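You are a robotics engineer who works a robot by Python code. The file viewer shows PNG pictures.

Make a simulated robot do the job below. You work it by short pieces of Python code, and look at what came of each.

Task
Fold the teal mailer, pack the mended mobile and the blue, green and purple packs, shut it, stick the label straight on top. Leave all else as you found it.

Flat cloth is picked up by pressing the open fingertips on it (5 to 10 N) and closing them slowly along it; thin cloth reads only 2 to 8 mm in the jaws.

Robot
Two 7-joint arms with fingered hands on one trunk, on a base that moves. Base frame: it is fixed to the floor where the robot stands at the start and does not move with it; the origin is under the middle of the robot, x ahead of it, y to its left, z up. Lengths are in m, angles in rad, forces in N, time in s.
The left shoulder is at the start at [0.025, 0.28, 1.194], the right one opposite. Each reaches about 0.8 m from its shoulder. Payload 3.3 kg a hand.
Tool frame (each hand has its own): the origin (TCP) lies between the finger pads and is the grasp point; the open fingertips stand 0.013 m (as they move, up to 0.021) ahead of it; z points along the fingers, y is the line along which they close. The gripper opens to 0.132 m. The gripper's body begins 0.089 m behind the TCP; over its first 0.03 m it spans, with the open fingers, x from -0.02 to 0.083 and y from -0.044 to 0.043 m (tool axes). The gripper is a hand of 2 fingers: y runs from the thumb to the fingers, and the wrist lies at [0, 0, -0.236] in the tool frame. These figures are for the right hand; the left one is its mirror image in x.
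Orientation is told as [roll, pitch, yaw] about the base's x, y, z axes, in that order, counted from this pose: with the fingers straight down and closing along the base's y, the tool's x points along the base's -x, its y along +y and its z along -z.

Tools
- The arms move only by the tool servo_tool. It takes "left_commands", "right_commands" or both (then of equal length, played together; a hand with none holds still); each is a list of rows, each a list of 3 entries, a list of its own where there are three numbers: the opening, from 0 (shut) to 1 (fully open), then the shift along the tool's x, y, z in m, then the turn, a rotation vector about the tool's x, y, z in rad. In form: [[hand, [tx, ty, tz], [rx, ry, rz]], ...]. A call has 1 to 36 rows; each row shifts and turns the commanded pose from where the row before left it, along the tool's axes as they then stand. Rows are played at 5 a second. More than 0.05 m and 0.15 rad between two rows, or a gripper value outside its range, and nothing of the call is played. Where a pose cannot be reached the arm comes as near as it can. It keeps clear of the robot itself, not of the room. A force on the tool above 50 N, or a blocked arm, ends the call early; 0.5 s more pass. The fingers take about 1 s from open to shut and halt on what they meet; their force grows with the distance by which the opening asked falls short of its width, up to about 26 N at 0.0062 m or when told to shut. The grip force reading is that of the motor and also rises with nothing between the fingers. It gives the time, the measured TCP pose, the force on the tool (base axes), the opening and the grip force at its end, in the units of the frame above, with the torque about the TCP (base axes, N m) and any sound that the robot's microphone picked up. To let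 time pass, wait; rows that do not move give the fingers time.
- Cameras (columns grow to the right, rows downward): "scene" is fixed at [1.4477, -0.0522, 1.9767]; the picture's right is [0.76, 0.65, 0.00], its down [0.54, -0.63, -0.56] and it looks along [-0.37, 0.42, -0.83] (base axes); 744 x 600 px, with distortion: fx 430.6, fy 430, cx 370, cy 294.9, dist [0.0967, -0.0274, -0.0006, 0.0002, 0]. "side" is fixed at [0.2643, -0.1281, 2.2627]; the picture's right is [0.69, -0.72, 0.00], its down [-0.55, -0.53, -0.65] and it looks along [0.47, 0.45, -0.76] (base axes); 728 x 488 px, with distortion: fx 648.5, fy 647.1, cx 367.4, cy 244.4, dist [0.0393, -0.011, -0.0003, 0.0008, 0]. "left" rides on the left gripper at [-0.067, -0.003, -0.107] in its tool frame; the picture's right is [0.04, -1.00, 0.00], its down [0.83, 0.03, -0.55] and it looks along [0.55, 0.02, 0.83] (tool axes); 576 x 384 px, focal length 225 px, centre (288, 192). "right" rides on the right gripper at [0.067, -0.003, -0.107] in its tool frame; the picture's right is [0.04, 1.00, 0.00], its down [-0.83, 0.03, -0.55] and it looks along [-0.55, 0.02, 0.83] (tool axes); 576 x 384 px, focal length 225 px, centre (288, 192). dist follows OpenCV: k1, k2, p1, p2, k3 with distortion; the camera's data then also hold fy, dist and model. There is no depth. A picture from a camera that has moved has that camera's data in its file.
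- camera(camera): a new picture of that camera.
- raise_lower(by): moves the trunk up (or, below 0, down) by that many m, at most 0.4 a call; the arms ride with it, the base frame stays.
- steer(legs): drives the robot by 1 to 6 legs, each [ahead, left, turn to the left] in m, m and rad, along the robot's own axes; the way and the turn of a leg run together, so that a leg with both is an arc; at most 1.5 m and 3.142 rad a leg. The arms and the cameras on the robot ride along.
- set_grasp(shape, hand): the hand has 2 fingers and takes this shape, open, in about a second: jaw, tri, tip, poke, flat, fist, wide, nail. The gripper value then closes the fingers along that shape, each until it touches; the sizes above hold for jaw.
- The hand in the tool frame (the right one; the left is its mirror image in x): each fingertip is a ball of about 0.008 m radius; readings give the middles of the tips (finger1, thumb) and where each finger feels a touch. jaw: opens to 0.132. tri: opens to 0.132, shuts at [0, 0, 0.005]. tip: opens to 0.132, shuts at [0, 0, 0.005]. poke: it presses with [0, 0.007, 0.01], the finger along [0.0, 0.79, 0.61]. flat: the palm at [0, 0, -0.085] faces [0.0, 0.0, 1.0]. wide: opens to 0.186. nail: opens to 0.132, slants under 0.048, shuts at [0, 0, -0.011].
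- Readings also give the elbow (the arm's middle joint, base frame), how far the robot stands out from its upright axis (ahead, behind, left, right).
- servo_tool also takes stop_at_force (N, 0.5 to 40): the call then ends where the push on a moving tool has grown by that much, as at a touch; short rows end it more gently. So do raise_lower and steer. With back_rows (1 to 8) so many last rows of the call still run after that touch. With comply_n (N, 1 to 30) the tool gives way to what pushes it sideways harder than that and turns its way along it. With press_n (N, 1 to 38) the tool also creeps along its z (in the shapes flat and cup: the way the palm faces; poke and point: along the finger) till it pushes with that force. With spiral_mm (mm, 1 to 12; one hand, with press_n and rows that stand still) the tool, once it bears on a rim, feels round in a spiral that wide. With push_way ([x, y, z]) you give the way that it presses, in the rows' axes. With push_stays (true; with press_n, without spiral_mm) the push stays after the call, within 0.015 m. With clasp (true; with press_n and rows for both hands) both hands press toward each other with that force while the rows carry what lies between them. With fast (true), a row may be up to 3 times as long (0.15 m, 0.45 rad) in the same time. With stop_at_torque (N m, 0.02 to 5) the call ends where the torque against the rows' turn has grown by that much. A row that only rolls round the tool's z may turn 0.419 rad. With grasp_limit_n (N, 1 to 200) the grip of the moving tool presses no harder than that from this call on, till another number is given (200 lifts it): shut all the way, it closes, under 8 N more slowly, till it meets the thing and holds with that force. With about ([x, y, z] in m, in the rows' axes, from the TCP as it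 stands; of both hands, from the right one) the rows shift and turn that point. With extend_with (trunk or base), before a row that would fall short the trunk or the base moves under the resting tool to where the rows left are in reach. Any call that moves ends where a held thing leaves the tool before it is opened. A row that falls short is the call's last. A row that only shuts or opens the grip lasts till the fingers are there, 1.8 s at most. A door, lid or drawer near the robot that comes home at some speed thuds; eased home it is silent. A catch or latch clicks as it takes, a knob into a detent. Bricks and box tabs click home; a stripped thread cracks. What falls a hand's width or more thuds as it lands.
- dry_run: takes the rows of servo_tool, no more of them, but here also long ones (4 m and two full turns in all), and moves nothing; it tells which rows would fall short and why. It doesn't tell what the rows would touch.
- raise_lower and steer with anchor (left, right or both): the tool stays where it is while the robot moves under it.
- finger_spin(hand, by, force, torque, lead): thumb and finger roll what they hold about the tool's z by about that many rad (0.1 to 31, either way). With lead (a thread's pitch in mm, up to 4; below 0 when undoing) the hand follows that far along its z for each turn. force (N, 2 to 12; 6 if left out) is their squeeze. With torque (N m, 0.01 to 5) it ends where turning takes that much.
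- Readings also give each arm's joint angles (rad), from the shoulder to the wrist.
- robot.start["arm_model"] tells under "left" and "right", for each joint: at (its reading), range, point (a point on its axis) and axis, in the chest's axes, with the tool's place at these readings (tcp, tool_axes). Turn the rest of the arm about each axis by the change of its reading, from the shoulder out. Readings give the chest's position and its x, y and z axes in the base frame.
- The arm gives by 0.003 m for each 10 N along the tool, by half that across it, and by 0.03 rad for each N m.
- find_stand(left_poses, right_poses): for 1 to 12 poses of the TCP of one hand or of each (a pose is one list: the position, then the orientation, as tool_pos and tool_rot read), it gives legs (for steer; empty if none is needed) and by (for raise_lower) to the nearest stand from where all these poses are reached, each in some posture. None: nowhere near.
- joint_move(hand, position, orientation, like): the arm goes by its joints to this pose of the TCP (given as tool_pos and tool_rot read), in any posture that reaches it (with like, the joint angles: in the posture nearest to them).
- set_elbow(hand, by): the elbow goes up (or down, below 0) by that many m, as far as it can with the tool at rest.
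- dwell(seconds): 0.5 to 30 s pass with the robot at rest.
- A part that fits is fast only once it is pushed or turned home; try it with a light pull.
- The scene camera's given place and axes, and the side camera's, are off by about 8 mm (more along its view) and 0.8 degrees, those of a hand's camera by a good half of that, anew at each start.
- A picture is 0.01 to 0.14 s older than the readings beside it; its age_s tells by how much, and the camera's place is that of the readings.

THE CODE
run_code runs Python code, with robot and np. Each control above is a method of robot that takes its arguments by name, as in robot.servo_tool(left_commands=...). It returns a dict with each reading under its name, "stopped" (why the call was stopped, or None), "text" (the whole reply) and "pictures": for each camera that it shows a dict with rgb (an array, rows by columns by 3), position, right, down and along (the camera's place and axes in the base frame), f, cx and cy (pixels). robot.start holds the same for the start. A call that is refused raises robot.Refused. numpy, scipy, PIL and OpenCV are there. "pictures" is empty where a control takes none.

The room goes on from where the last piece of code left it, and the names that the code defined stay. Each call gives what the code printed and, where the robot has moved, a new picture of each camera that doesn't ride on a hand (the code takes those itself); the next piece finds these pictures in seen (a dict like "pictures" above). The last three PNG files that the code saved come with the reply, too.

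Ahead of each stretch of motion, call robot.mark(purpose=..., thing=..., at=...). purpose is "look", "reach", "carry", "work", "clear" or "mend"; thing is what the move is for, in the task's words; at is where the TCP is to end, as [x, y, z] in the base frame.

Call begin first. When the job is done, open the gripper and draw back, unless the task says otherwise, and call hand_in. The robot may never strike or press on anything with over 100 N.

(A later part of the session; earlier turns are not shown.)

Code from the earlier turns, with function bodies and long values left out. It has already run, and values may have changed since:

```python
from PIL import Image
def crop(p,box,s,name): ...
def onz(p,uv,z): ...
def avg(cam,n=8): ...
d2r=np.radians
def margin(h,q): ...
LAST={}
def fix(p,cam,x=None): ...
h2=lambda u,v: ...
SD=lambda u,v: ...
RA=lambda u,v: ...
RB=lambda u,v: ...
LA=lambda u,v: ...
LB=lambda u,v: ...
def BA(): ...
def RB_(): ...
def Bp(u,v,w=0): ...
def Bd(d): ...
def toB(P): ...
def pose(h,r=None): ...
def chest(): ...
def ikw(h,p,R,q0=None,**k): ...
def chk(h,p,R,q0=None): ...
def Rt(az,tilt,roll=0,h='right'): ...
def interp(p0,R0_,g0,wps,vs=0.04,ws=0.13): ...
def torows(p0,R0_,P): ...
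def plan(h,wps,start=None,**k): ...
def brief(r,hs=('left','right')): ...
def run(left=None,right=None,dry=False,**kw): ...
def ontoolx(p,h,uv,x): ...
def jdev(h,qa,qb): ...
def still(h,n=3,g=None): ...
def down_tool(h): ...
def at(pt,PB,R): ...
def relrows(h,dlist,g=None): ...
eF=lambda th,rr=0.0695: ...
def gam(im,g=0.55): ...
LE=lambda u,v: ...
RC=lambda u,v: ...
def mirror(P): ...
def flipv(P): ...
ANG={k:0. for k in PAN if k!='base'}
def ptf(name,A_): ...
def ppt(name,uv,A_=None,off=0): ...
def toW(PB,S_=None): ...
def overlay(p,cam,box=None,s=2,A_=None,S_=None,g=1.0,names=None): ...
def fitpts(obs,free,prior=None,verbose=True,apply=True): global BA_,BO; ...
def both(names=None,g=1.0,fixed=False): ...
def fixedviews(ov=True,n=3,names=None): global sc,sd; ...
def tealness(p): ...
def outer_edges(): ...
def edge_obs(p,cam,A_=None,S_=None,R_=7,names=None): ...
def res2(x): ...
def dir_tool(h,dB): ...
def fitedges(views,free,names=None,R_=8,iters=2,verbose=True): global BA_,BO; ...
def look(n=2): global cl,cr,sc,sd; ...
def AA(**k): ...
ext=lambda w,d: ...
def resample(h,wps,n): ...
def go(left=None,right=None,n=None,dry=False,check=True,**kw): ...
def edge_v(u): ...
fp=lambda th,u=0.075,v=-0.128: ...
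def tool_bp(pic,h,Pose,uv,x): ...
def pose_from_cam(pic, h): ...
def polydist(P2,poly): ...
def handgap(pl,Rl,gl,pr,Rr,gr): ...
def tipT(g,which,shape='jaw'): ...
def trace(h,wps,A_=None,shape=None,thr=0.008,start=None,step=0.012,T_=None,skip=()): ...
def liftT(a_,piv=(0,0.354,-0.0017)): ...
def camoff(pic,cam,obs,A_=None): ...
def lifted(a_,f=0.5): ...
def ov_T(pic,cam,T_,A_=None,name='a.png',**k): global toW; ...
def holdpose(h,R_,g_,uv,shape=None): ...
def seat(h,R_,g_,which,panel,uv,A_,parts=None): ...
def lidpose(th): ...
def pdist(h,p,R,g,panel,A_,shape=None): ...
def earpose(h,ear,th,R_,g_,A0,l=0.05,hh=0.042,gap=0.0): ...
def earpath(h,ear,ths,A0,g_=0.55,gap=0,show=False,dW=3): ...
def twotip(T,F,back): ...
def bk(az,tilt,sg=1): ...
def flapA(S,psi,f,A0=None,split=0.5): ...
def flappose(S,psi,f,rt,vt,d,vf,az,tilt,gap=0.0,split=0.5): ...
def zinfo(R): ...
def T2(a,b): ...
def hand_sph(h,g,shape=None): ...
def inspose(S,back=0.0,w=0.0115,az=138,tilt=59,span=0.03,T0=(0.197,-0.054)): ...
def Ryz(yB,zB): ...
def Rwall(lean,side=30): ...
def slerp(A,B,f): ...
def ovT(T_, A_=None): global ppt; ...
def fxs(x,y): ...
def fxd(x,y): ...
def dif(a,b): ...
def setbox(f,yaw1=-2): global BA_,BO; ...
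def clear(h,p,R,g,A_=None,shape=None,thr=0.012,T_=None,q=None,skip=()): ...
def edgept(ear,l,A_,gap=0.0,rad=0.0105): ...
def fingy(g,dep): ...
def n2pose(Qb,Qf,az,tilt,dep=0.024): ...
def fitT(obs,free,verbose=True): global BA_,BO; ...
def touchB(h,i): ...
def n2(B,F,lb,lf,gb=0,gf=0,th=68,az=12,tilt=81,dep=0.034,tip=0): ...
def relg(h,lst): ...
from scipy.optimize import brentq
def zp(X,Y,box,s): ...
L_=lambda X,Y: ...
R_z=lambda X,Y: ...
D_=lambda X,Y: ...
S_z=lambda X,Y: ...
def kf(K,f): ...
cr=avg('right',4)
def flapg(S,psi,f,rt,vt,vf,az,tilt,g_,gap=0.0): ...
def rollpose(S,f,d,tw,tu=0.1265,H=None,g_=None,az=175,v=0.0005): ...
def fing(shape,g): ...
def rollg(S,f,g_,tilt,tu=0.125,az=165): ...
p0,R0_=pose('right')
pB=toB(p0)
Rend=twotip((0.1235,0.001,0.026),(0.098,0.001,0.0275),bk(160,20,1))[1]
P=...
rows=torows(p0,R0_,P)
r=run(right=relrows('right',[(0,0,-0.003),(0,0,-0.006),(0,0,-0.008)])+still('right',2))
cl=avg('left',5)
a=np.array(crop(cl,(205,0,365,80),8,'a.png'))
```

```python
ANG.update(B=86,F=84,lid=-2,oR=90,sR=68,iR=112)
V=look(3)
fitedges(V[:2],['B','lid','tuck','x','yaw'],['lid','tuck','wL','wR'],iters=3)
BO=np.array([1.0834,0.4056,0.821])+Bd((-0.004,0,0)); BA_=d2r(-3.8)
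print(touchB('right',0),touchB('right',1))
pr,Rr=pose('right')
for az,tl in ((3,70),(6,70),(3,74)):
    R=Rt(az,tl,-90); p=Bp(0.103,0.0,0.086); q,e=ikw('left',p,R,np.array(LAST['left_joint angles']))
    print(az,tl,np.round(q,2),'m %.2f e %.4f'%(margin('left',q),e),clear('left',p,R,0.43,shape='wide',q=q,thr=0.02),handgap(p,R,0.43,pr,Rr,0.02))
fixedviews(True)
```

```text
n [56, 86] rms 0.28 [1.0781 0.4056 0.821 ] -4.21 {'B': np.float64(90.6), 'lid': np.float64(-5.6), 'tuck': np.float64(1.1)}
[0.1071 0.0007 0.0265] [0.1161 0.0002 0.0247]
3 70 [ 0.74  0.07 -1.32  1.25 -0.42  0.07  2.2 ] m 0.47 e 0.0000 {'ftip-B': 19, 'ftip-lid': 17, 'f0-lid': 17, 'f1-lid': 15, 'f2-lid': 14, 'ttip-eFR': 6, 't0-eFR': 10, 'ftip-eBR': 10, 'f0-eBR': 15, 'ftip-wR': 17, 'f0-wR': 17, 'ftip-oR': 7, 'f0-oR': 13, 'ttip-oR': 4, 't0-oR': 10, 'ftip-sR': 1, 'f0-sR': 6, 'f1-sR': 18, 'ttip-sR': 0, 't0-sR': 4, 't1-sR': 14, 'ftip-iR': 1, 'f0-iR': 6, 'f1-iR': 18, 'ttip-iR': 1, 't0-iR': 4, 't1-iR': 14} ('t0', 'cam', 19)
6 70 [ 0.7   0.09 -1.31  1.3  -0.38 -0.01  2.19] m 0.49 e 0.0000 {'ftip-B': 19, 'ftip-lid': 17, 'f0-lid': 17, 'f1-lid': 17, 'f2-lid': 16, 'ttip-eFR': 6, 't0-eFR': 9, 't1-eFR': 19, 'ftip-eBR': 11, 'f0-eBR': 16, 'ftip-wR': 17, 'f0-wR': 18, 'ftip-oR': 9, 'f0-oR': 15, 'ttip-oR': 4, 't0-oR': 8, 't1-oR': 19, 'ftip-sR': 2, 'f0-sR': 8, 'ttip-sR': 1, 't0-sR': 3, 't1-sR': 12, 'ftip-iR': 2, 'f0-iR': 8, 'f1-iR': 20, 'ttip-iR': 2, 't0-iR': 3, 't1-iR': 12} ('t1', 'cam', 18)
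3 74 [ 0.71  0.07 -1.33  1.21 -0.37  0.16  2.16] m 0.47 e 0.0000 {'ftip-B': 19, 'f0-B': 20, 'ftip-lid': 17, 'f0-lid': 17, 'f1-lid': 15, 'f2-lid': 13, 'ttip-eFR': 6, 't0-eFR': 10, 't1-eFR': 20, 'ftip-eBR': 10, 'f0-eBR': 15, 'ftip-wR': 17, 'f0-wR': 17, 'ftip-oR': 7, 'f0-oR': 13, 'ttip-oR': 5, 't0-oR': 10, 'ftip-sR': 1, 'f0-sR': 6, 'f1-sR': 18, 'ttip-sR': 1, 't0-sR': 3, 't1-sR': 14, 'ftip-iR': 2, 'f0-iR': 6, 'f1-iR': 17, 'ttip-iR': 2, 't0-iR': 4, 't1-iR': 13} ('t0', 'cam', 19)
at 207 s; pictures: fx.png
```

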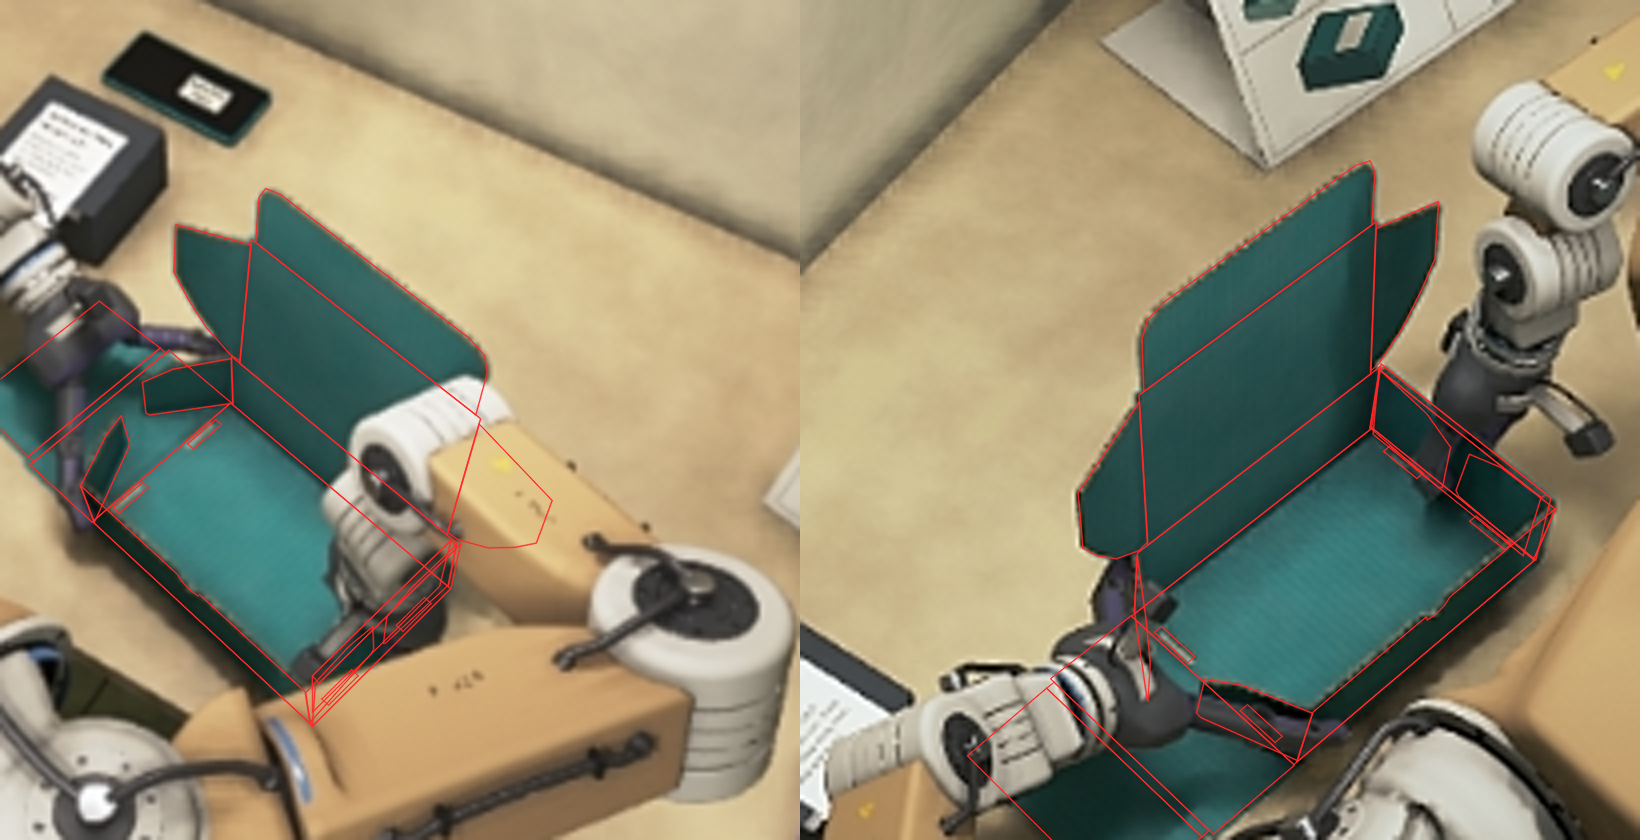

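```python
ANG.update(B=89,lid=-4)
Rl=Rt(2,70,-90)
robot.mark(purpose='reach',thing='teal mailer: top of the right side wall',at=Bp(0.103,0,0.092).tolist())
pl,Rl0=pose('left'); pB=toB(pl)
P=[(Bp(*(pB+[-0.010,0,0.003])),Rl0,1.0),(Bp(*(pB+[-0.034,0,0.013])),Rl0,1.0),(Bp(-0.158,-0.002,0.070),Rt(0,64,-90),1.0),(Bp(-0.168,-0.003,0.090),Rt(1,66,-90),0.7),(Bp(-0.168,-0.003,0.102),Rt(2,68,-90),0.40),(Bp(-0.163,-0.003,0.106),Rl,0.40),(Bp(-0.158,-0.003,0.107),Rl,0.40)]
for w in P: print(clear('left',*w,shape='wide',thr=0.012))
r=run(left=torows(pl,Rl0,P)); print(r['left_fingertips'],r.get('left_touch'))
V=look(); both(); fixedviews(True)
```

```text
{'t0-F': 11, 't0-eFL': 11, 't1-eFL': 12}
{}
{}
{}
{}
{}
{}
t 209.2 stopped: None {'right_touch': [[-0.0002, 0.0039, 0.0011], [-0.0002, -0.0053, 0.002]], "left joints allow a turn about the tool's z of": [5.585, -0.873]}
  left tcpB [-0.1566 -0.0018  0.1078] zB [ 0.94  0.04 -0.35] F_B [-0.1  0.3  0.4] gap 0.0784 gf 0.0 tipsB [[-0.1527, 0.0418, 0.1062], [-0.1495, -0.05, 0.1057]] q [0.69, 0.85, -1.2, 1.73, -0.54, 0.39, 2.21]
[[-0.0002, 0.0434, 0.0058], [-0.0001, -0.0485, 0.0057]] None
at 209 s; pictures: scene, side, hl.png, hr.png, fx.png
```

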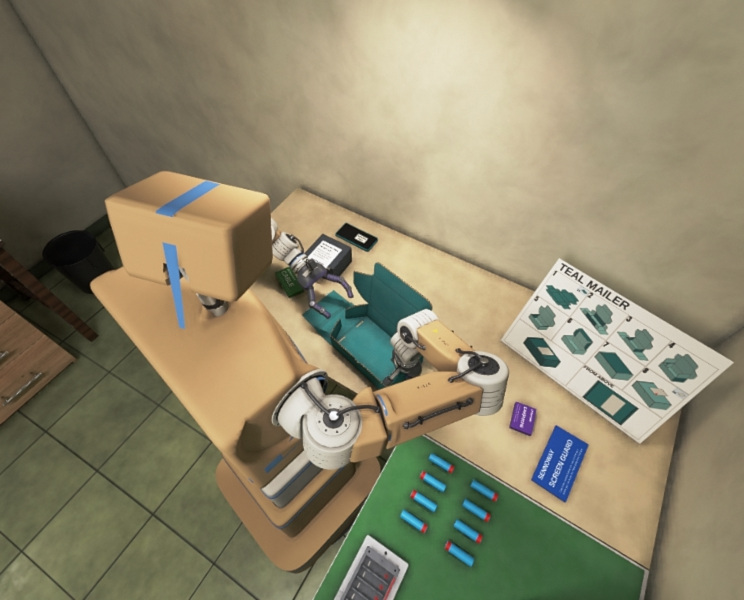

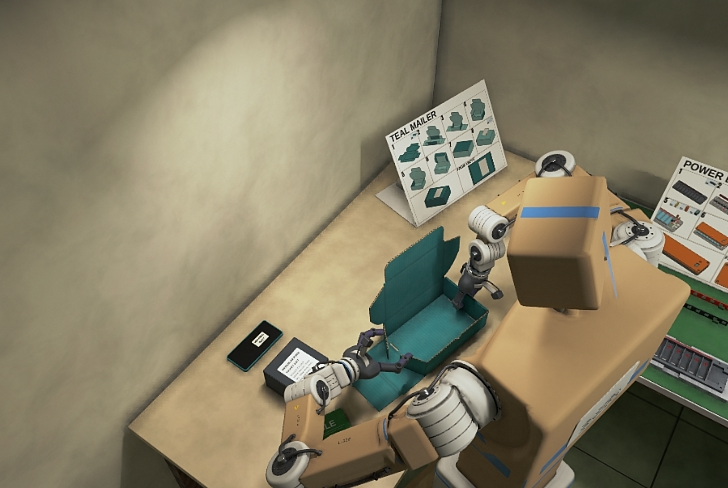

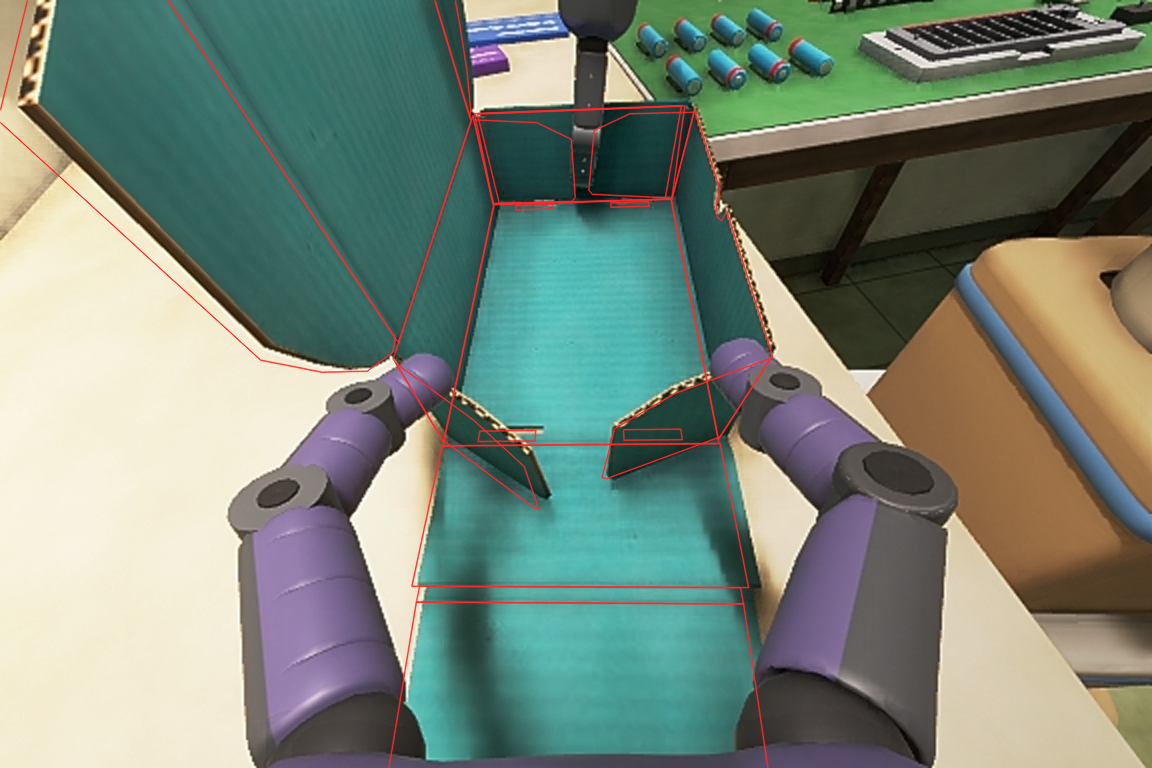

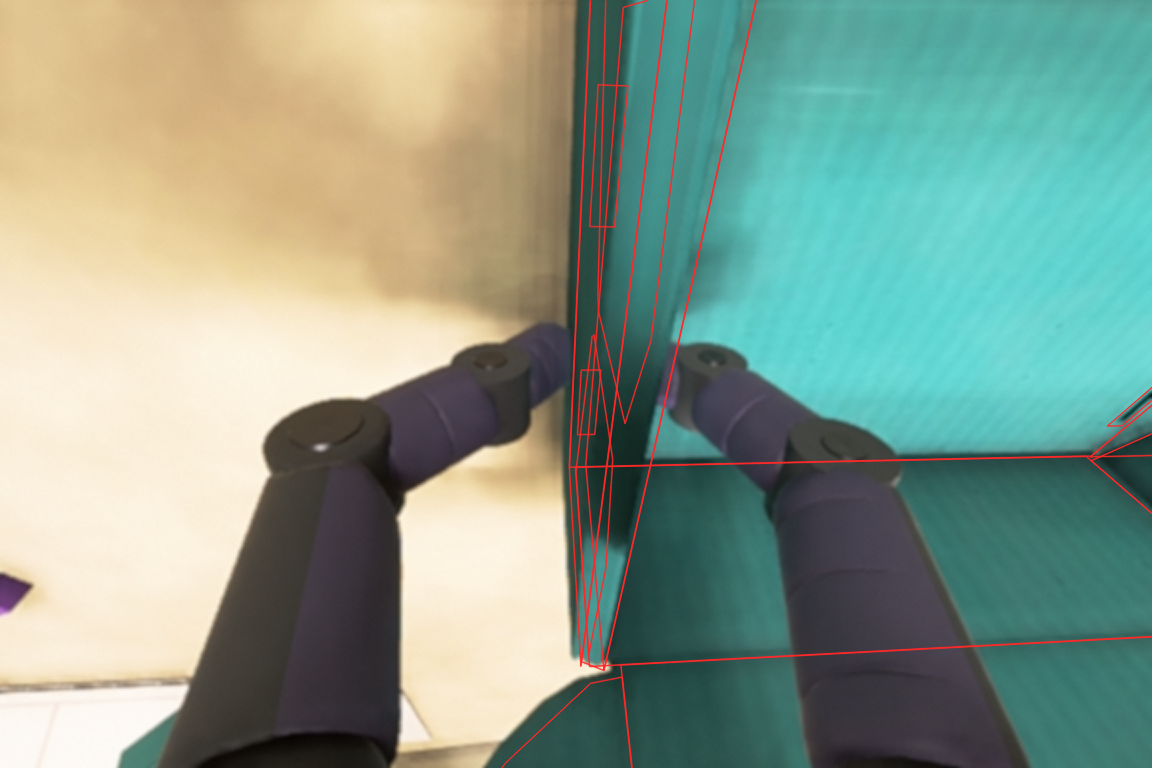

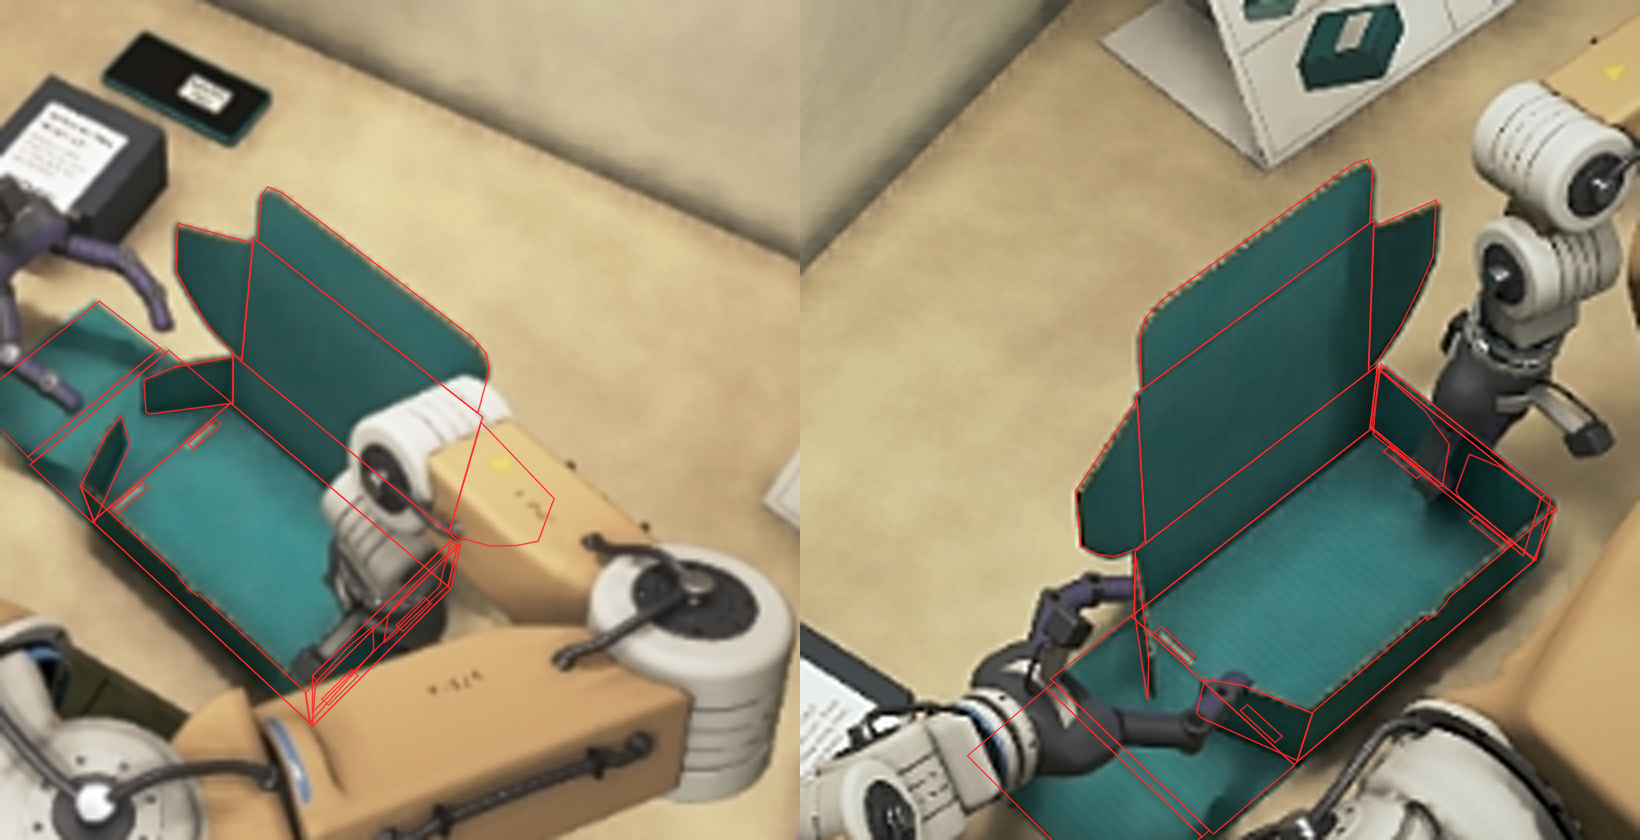

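```python
W=[(Bp(-0.10,-0.010,0.108),Rt(3,70,-90),0.40),(Bp(0.02,-0.006,0.100),Rl,0.40),(Bp(0.099,0.0,0.095),Rl,0.40)]
trace('left',W,shape='wide',thr=0.02)
r=go(left=W,n=9); print(r['left_fingertips'],r.get('left_touch'))
V=look(); both(); fixedviews(True)
```

```text
left n 23 margin 0.49 err 0.0 {'ftip-wL': (19, 0), 'f0-wL': (18, 0), 'f1-wL': (17, 0), 'f2-wL': (16, 2), 'f2-lid': (16, 22), 'f1-lid': (18, 22), 'ftip-sR': (10, 22), 'ttip-sR': (10, 22), 'ftip-iR': (11, 22), 'ttip-iR': (10, 22), 'ttip-eFR': (16, 22), 'ftip-eBR': (19, 22), 'ftip-oR': (16, 22), 'ttip-oR': (15, 22), 't0-oR': (20, 22), 'f0-sR': (15, 22), 't0-sR': (14, 22), 'f0-iR': (15, 22), 't0-iR': (14, 22)}
t 212.3 stopped: None {'right_touch': [[0.0004, 0.0048, 0.001], [0.0002, -0.0049, 0.0016]], "left joints allow a turn about the tool's z of": [6.109, -1.222]}
  left tcpB [0.0992 0.002  0.0967] zB [ 0.94  0.03 -0.34] F_B [0.6 0.1 0.4] gap 0.0759 gf 0.1 tipsB [[0.1021, 0.0469, 0.0949], [0.1051, -0.0435, 0.0942]] q [0.77, 0.1, -1.32, 1.31, -0.44, 0.05, 2.22]
[[0.0003, 0.0448, 0.0049], [0.0007, -0.0457, 0.0049]] None
at 212 s; pictures: scene, side, hl.png, hr.png, fx.png
```

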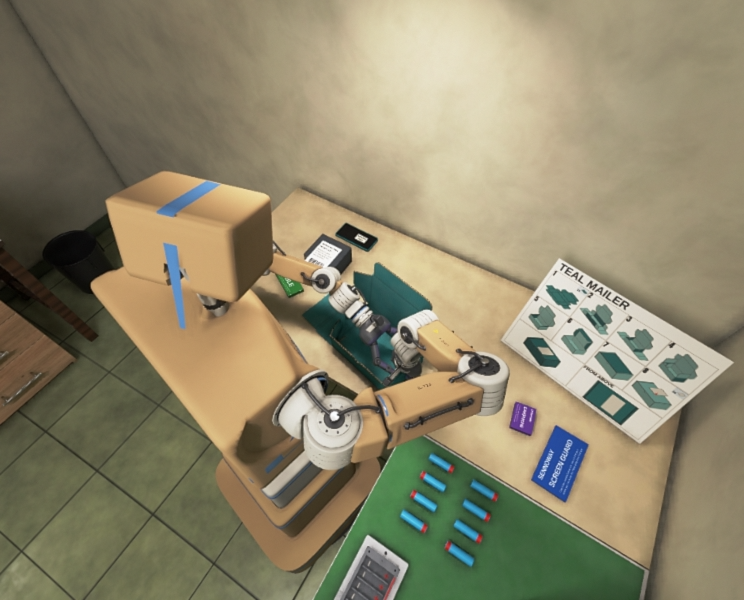

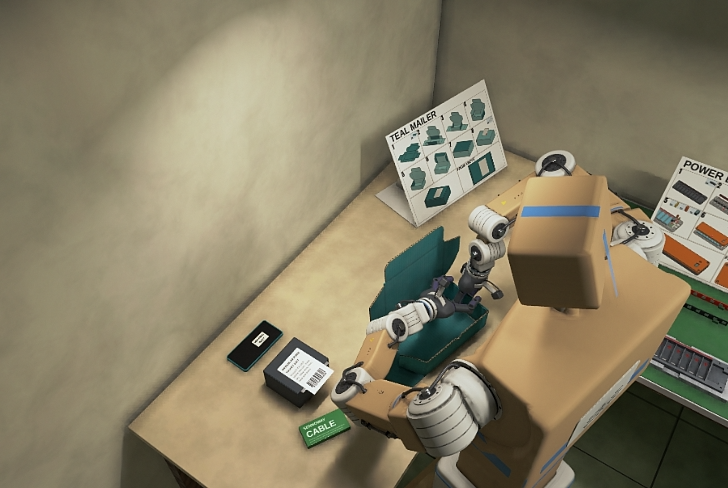

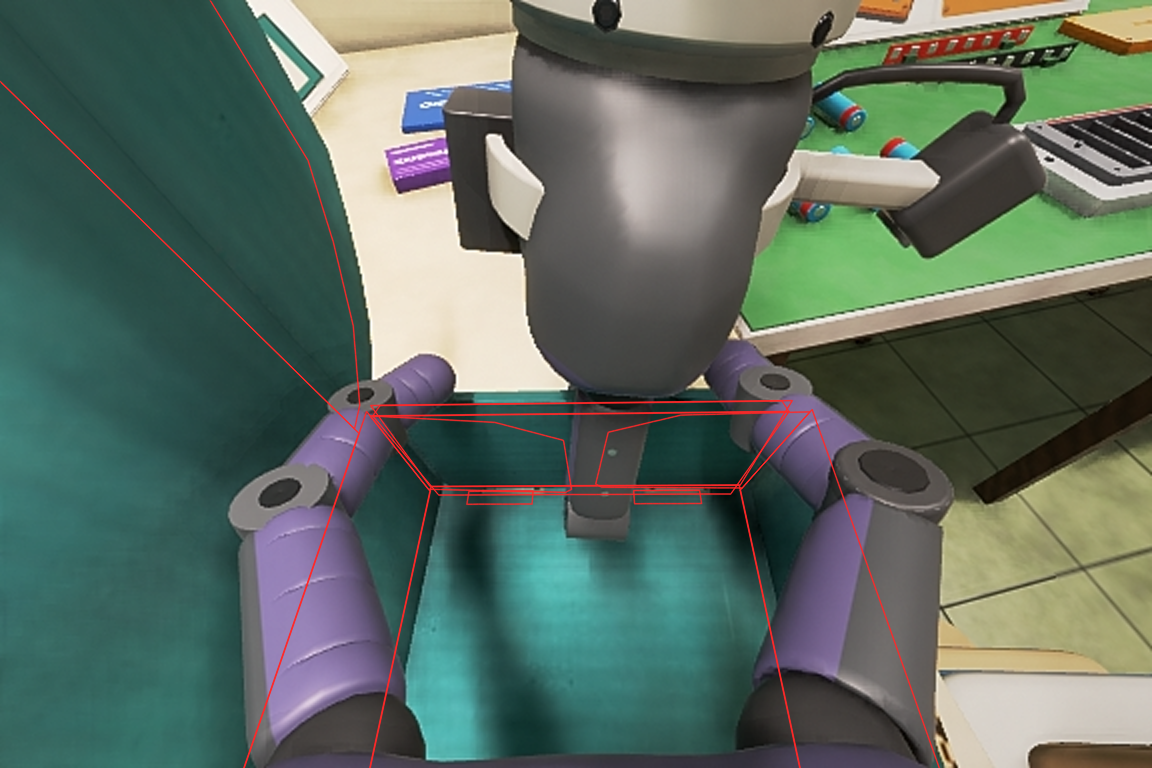

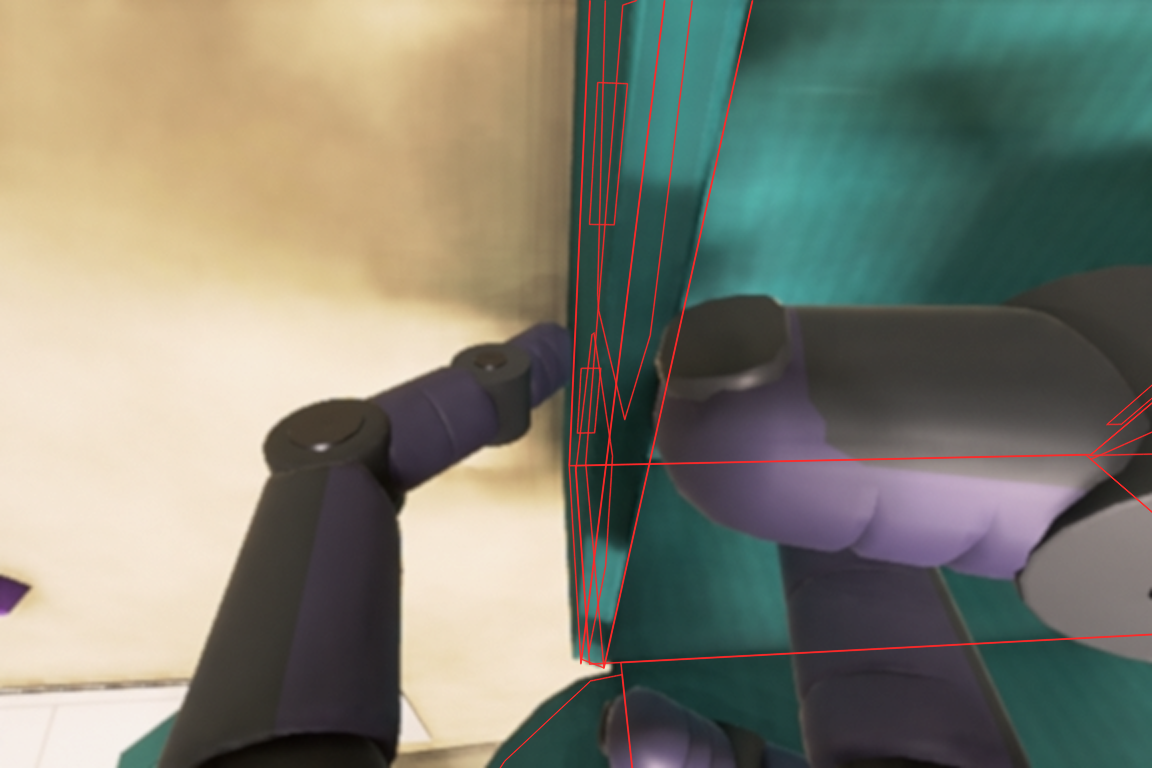

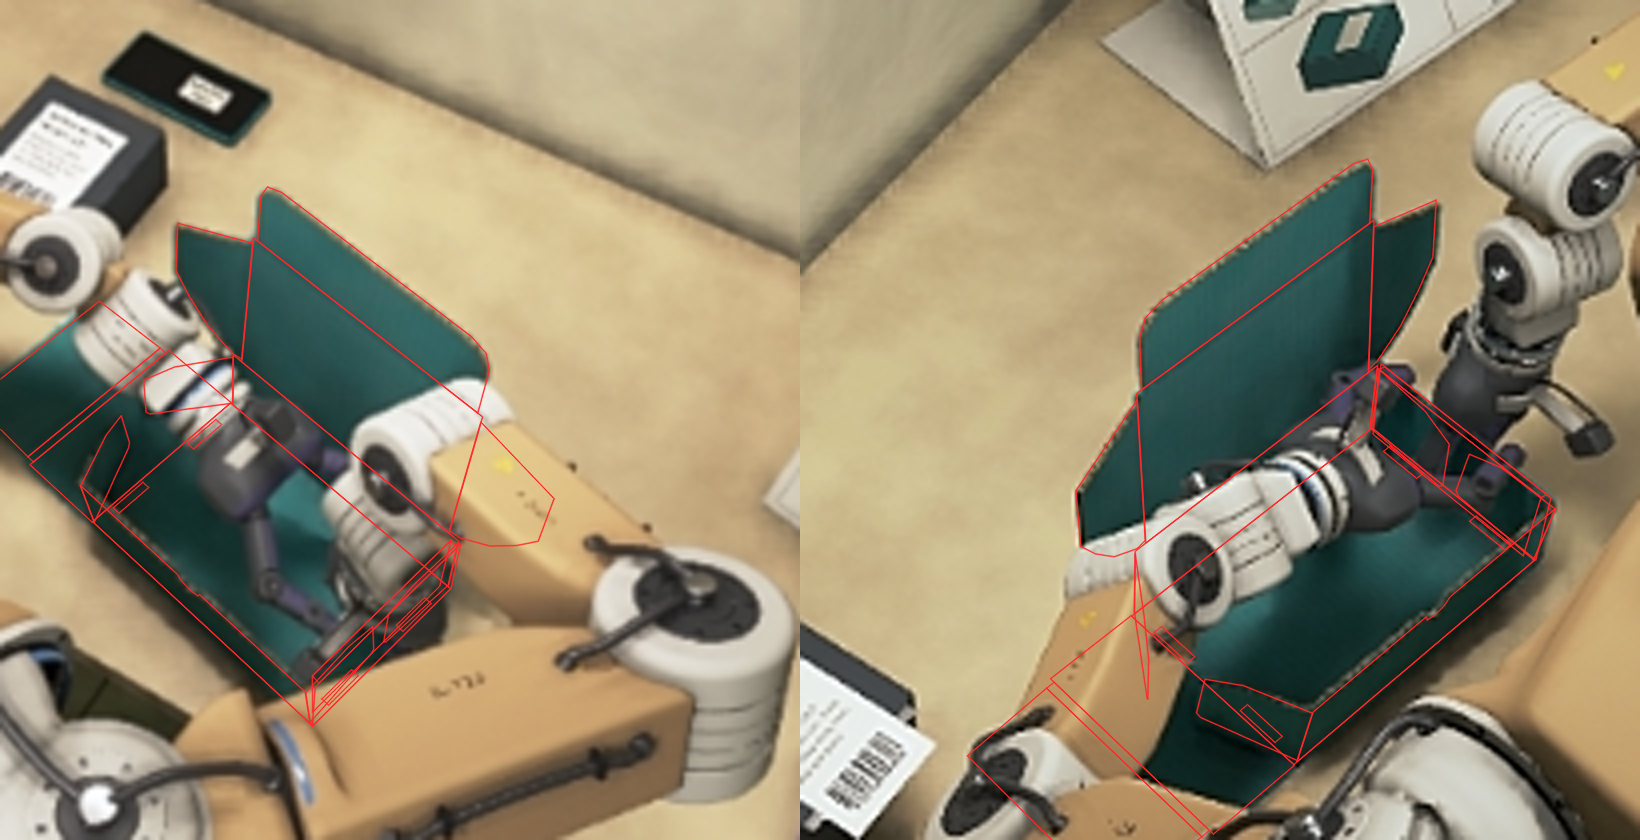

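```python
crf=fix(cr,'right'); clf=fix(cl,'left')
def hitB(p,px,w): return toB(onz(p,px,0.821+w))
print('right cam: spine edges', hitB(crf,h2(668,345),0.075).round(4),hitB(crf,h2(580,345),0.0725).round(4),hitB(crf,h2(612,620),0.075).round(4),hitB(crf,h2(572,620),0.0725).round(4))
for w in (0.090,0.094): print('tip end',w,hitB(crf,h2(655,410),w).round(4),hitB(crf,h2(601,735),w).round(4))
print('cam',toB(crf['position']))
print('left cam: spine', hitB(clf,h2(500,391),0.0745).round(4),hitB(clf,h2(500,403),0.075).round(4),'floor',hitB(clf,h2(500,489),0.0).round(4))
a=np.array(crop(cl,(200,160,390,270),6,'a.png')); Image.fromarray(gam(a,0.6)).save('a.png')
```

```text
right cam: spine edges [[ 0.1099 -0.0388  0.075 ]] [[ 0.1197 -0.037   0.0725]] [[0.1095 0.0359 0.075 ]] [[0.1181 0.0412 0.0725]]
tip end 0.09 [[ 0.1149 -0.043   0.09  ]] [[0.1114 0.0627 0.09  ]]
tip end 0.094 [[ 0.1163 -0.0469  0.094 ]] [[0.1134 0.0427 0.094 ]]
cam [ 0.124  -0.0683  0.1162]
left cam: spine [[0.1175 0.0272 0.0745]] [[0.112  0.0265 0.075 ]] floor [[0.1128 0.0398 0.    ]]
at 212 s; pictures: a.png
```

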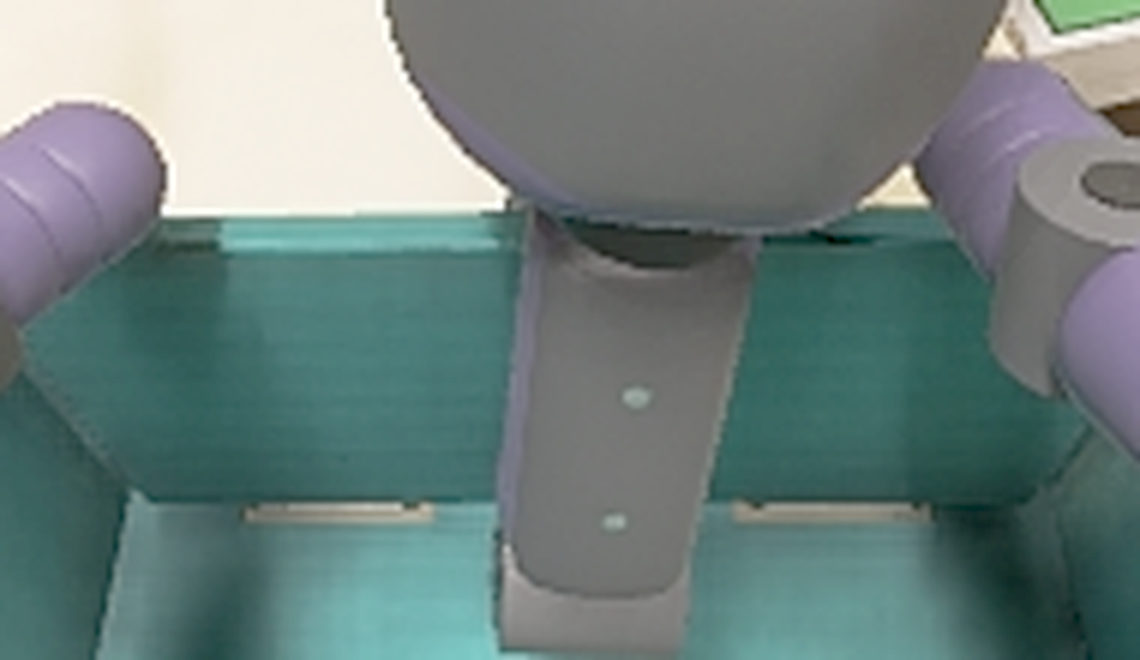

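```python
robot.mark(purpose='work',thing='teal mailer: press the right inner wall tabs into their slots',at=Bp(0.1047,0.001,0.082).tolist())
r=run(left=relrows('left',[(0.004,-0.0005,-0.004),(0.0055,-0.001,-0.009)]))
r=run(left=still('left',6),press_n=22,push_way=down_tool('left'))
print(r['text'][-900:])
print([touchB('left',i).round(4) for i in (0,1) if LAST['left_touch'][i]], LAST['right_force'])
V=look(); both()
a=np.array(crop(cl,(200,160,390,270),6,'a.png')); Image.fromarray(gam(a,0.6)).save('a.png')
```

```text
t 213.1 stopped: None {'right_touch': [[0.0001, 0.0049, 0.001], [0.0001, -0.0051, 0.0016]], "left joints allow a turn about the tool's z of": [6.109, -1.222]}
  left tcpB [ 0.1036 -0.0007  0.0871] zB [ 0.94  0.03 -0.34] F_B [ 0.1  0.1 -0.2] gap 0.0759 gf 0.1 tipsB [[0.1066, 0.0442, 0.0852], [0.1094, -0.0463, 0.0847]] q [0.76, 0.08, -1.33, 1.26, -0.43, 0.07, 2.2]
t 214.8 stopped: None {'left_mean force': [-2.1, -1.02, 16.1], 'left_touch': [[0.0047, 0.0457, 0.0101], [0.0057, -0.0461, 0.0061]], 'right_mean force': [2.9, 0.0, 12.22], 'right_touch': [[-0.0006, 0.004, 0.0009], [0.0005, -0.0049, 0.0028]], "left joints allow a turn about the tool's z of": [6.109, -1.222]}
  left tcpB [ 0.1037 -0.0001  0.0834] zB [ 0.95  0.04 -0.32] F_B [-3.  -2.3 21.4] gap 0.0743 gf 0.0 tipsB [[0.1065, 0.0448, 0.0816], [0.11, -0.0456, 0.0811]] q [0.74, 0.07, -1.33, 1.22, -0.42, 0.11, 2.18]
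 0.066, -1.333, 1.216, -0.415, 0.113, 2.176]
left_elbow: [0.7232, 0.3125, 1.0597]
right_tool_pos: [1.1903, 0.3988, 0.848]
right_tool_rot: [0.063, -0.121, 1.49]
right_force: [2.6, 0.7, 11.7]
right_mean force: [2.9, 0.0, 12.22]
right_torque: [0.01, -0.07, 0.0]
right_finger_gap: 0.0158
right_grasp_force: 26.3
right_shape: jaw
right_fingertips: [[0.0005, 0.0091, 0.0018], [0.0, -0.0097, 0.0026]]
right_touch: [[-0.0006, 0.004, 0.0009], [0.0005, -0.0049, 0.0028]]
right_joint angles: [1.433, 0.489, -1.918, 1.899, -1.124, -0.363, 1.358]
right_elbow: [1.3887, 0.3263, 1.2239]
left joints allow a turn about the tool's z of: [6.109, -1.222]
trunk travel left (down, up): [-0.556, 0.205]
robot x, y, heading: [0.9781, 0.0696, 1.492]
stands out: [0.414, 0.304, 0.34, 0.458]
chest position: [0.9762, 0.0731, 1.2747]
chest axes: [[0.0779, 0.9969, -0.0112], [-0.997, 0.0779, -0.0002], [0.0007, 0.0111, 0.9999]]
[array([0.1099, 0.0459, 0.0758]), array([ 0.1095, -0.046 ,  0.0759])] [2.6, 0.7, 11.7]
at 215 s; pictures: scene, side, hl.png, hr.png, a.png
```

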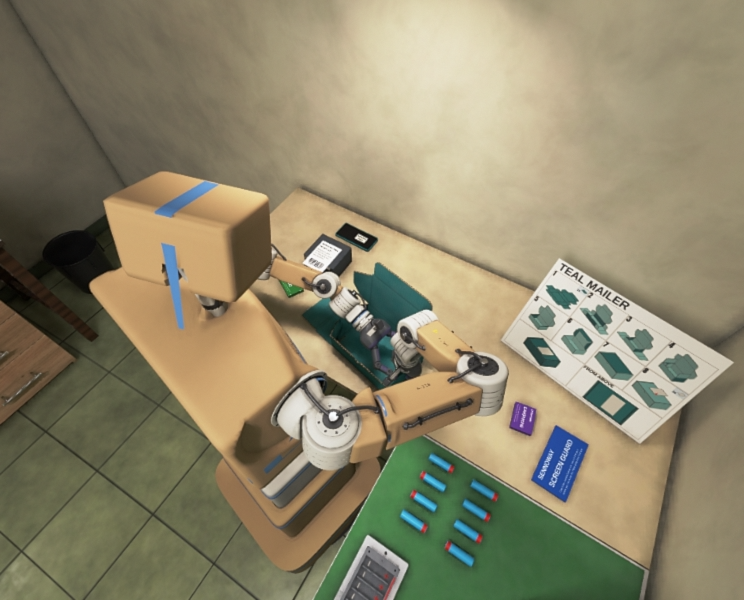

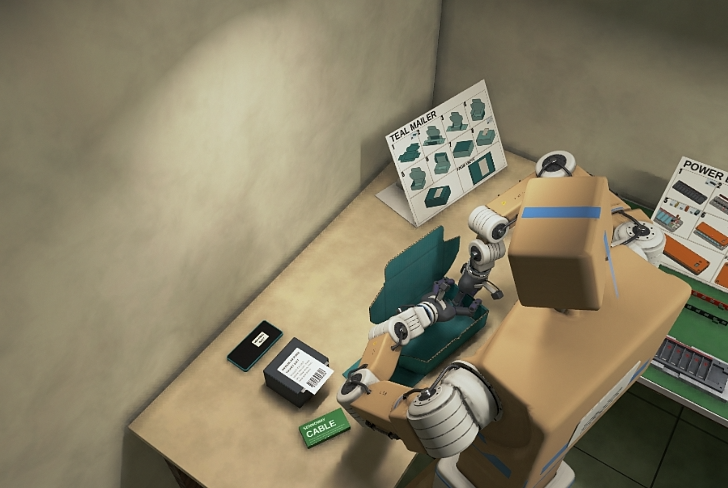

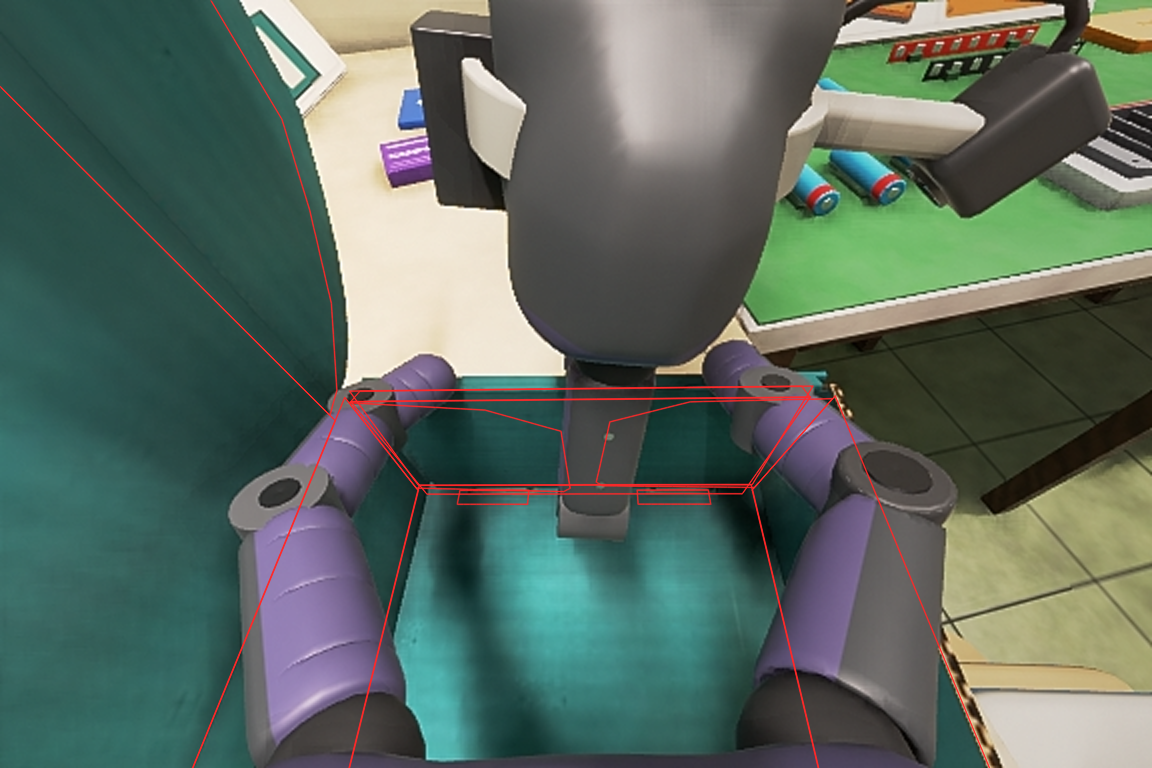

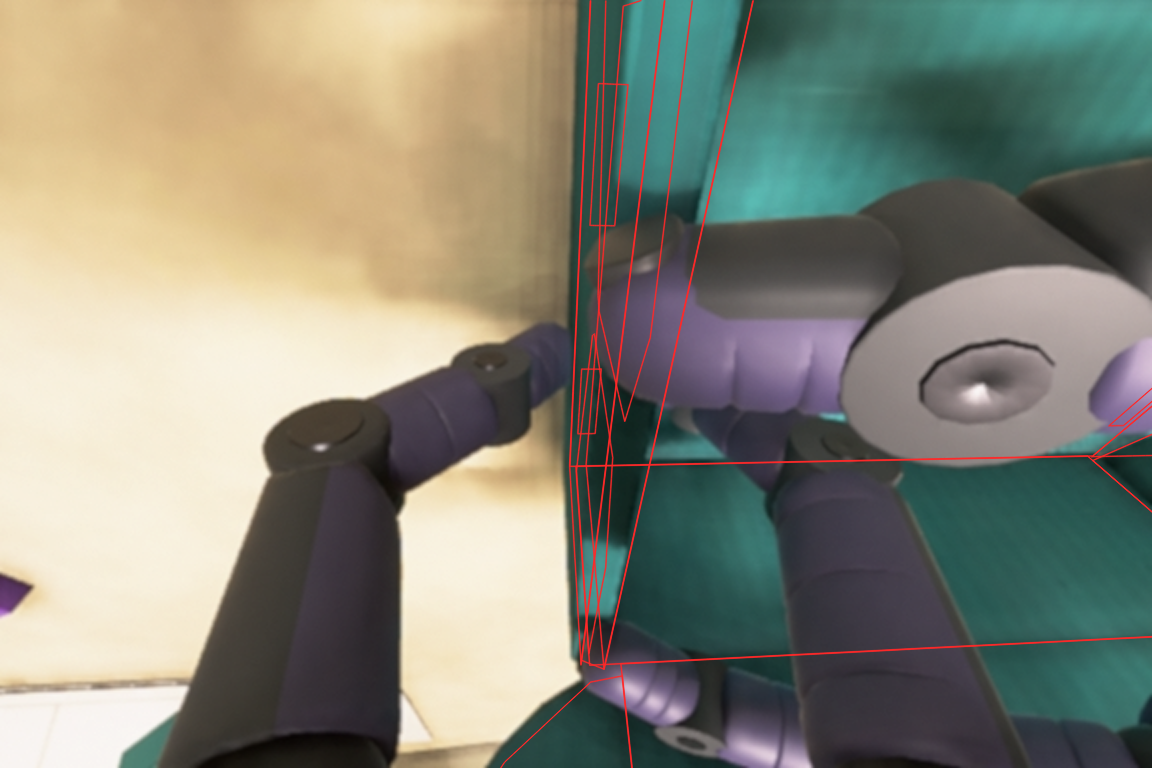

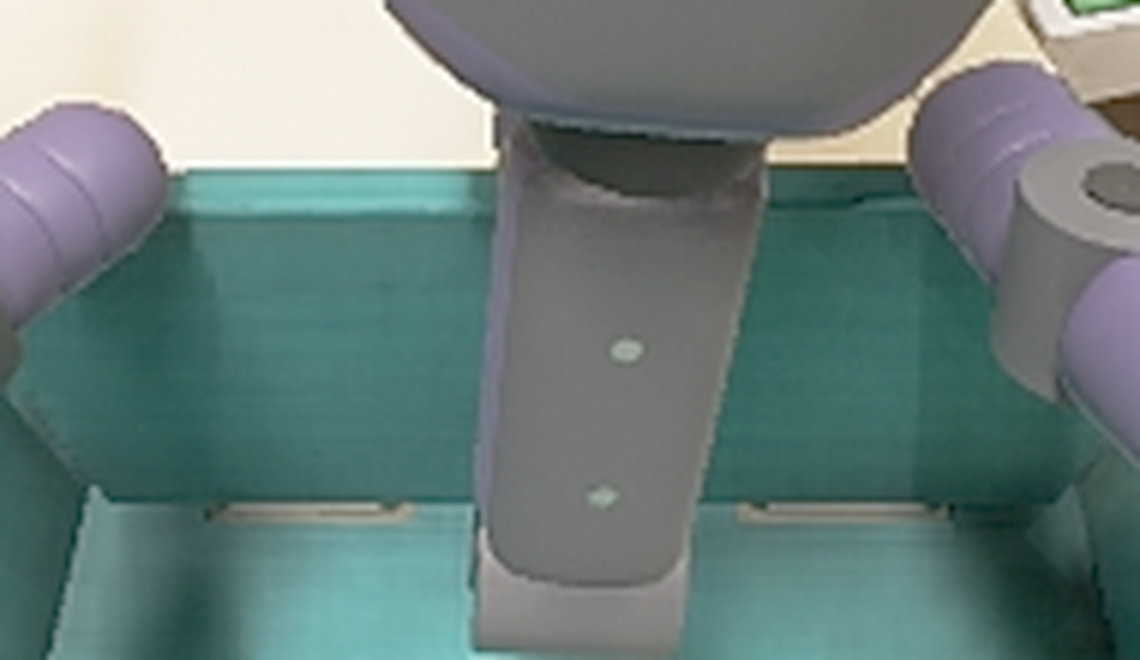

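```python
r=run(left=still('left',6),press_n=32,push_way=down_tool('left'))
print([l for l in r['text'].split('\n') if not l.startswith(('left_','right_','chest','robot','trunk','stands'))])
print([touchB('left',i).round(4) for i in (0,1) if LAST['left_touch'][i]], LAST['right_force'],LAST['right_tool_pos'],LAST['right_fingertips'])
cl=avg('left',6); a=np.array(crop(cl,(200,160,390,270),6,'a.png')); Image.fromarray(gam(a,0.6)).save('a.png')
```

```text
t 216.2 stopped: None {'left_mean force': [-3.23, -2.44, 29.22], 'left_touch': [[0.0042, 0.0456, 0.0134], [0.0052, -0.046, 0.0061]], 'right_mean force': [4.84, 0.51, 10.37], 'right_touch': [[0.0002, 0.0051, 0.0015], [-0.0006, -0.005, 0.0022]], "left joints allow a turn about the tool's z of": [6.109, -1.222]}
  left tcpB [ 0.1067 -0.001   0.0808] zB [ 0.95  0.04 -0.31] F_B [-3.3 -2.3 31.3] gap 0.0745 gf 0.0 tipsB [[0.1096, 0.0439, 0.0793], [0.1128, -0.0465, 0.0783]] q [0.74, 0.05, -1.33, 1.19, -0.41, 0.14, 2.16]
['t: 216.2', "left joints allow a turn about the tool's z of: [6.109, -1.222]"]
[array([0.1164, 0.045 , 0.0729]), array([ 0.1126, -0.0468,  0.0737])] [5.6, 0.2, 10.0] [1.1918, 0.3993, 0.8481] [[0.0005, 0.0091, 0.0018], [0.0, -0.0097, 0.0026]]
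at 216 s; pictures: scene, side, a.png
```

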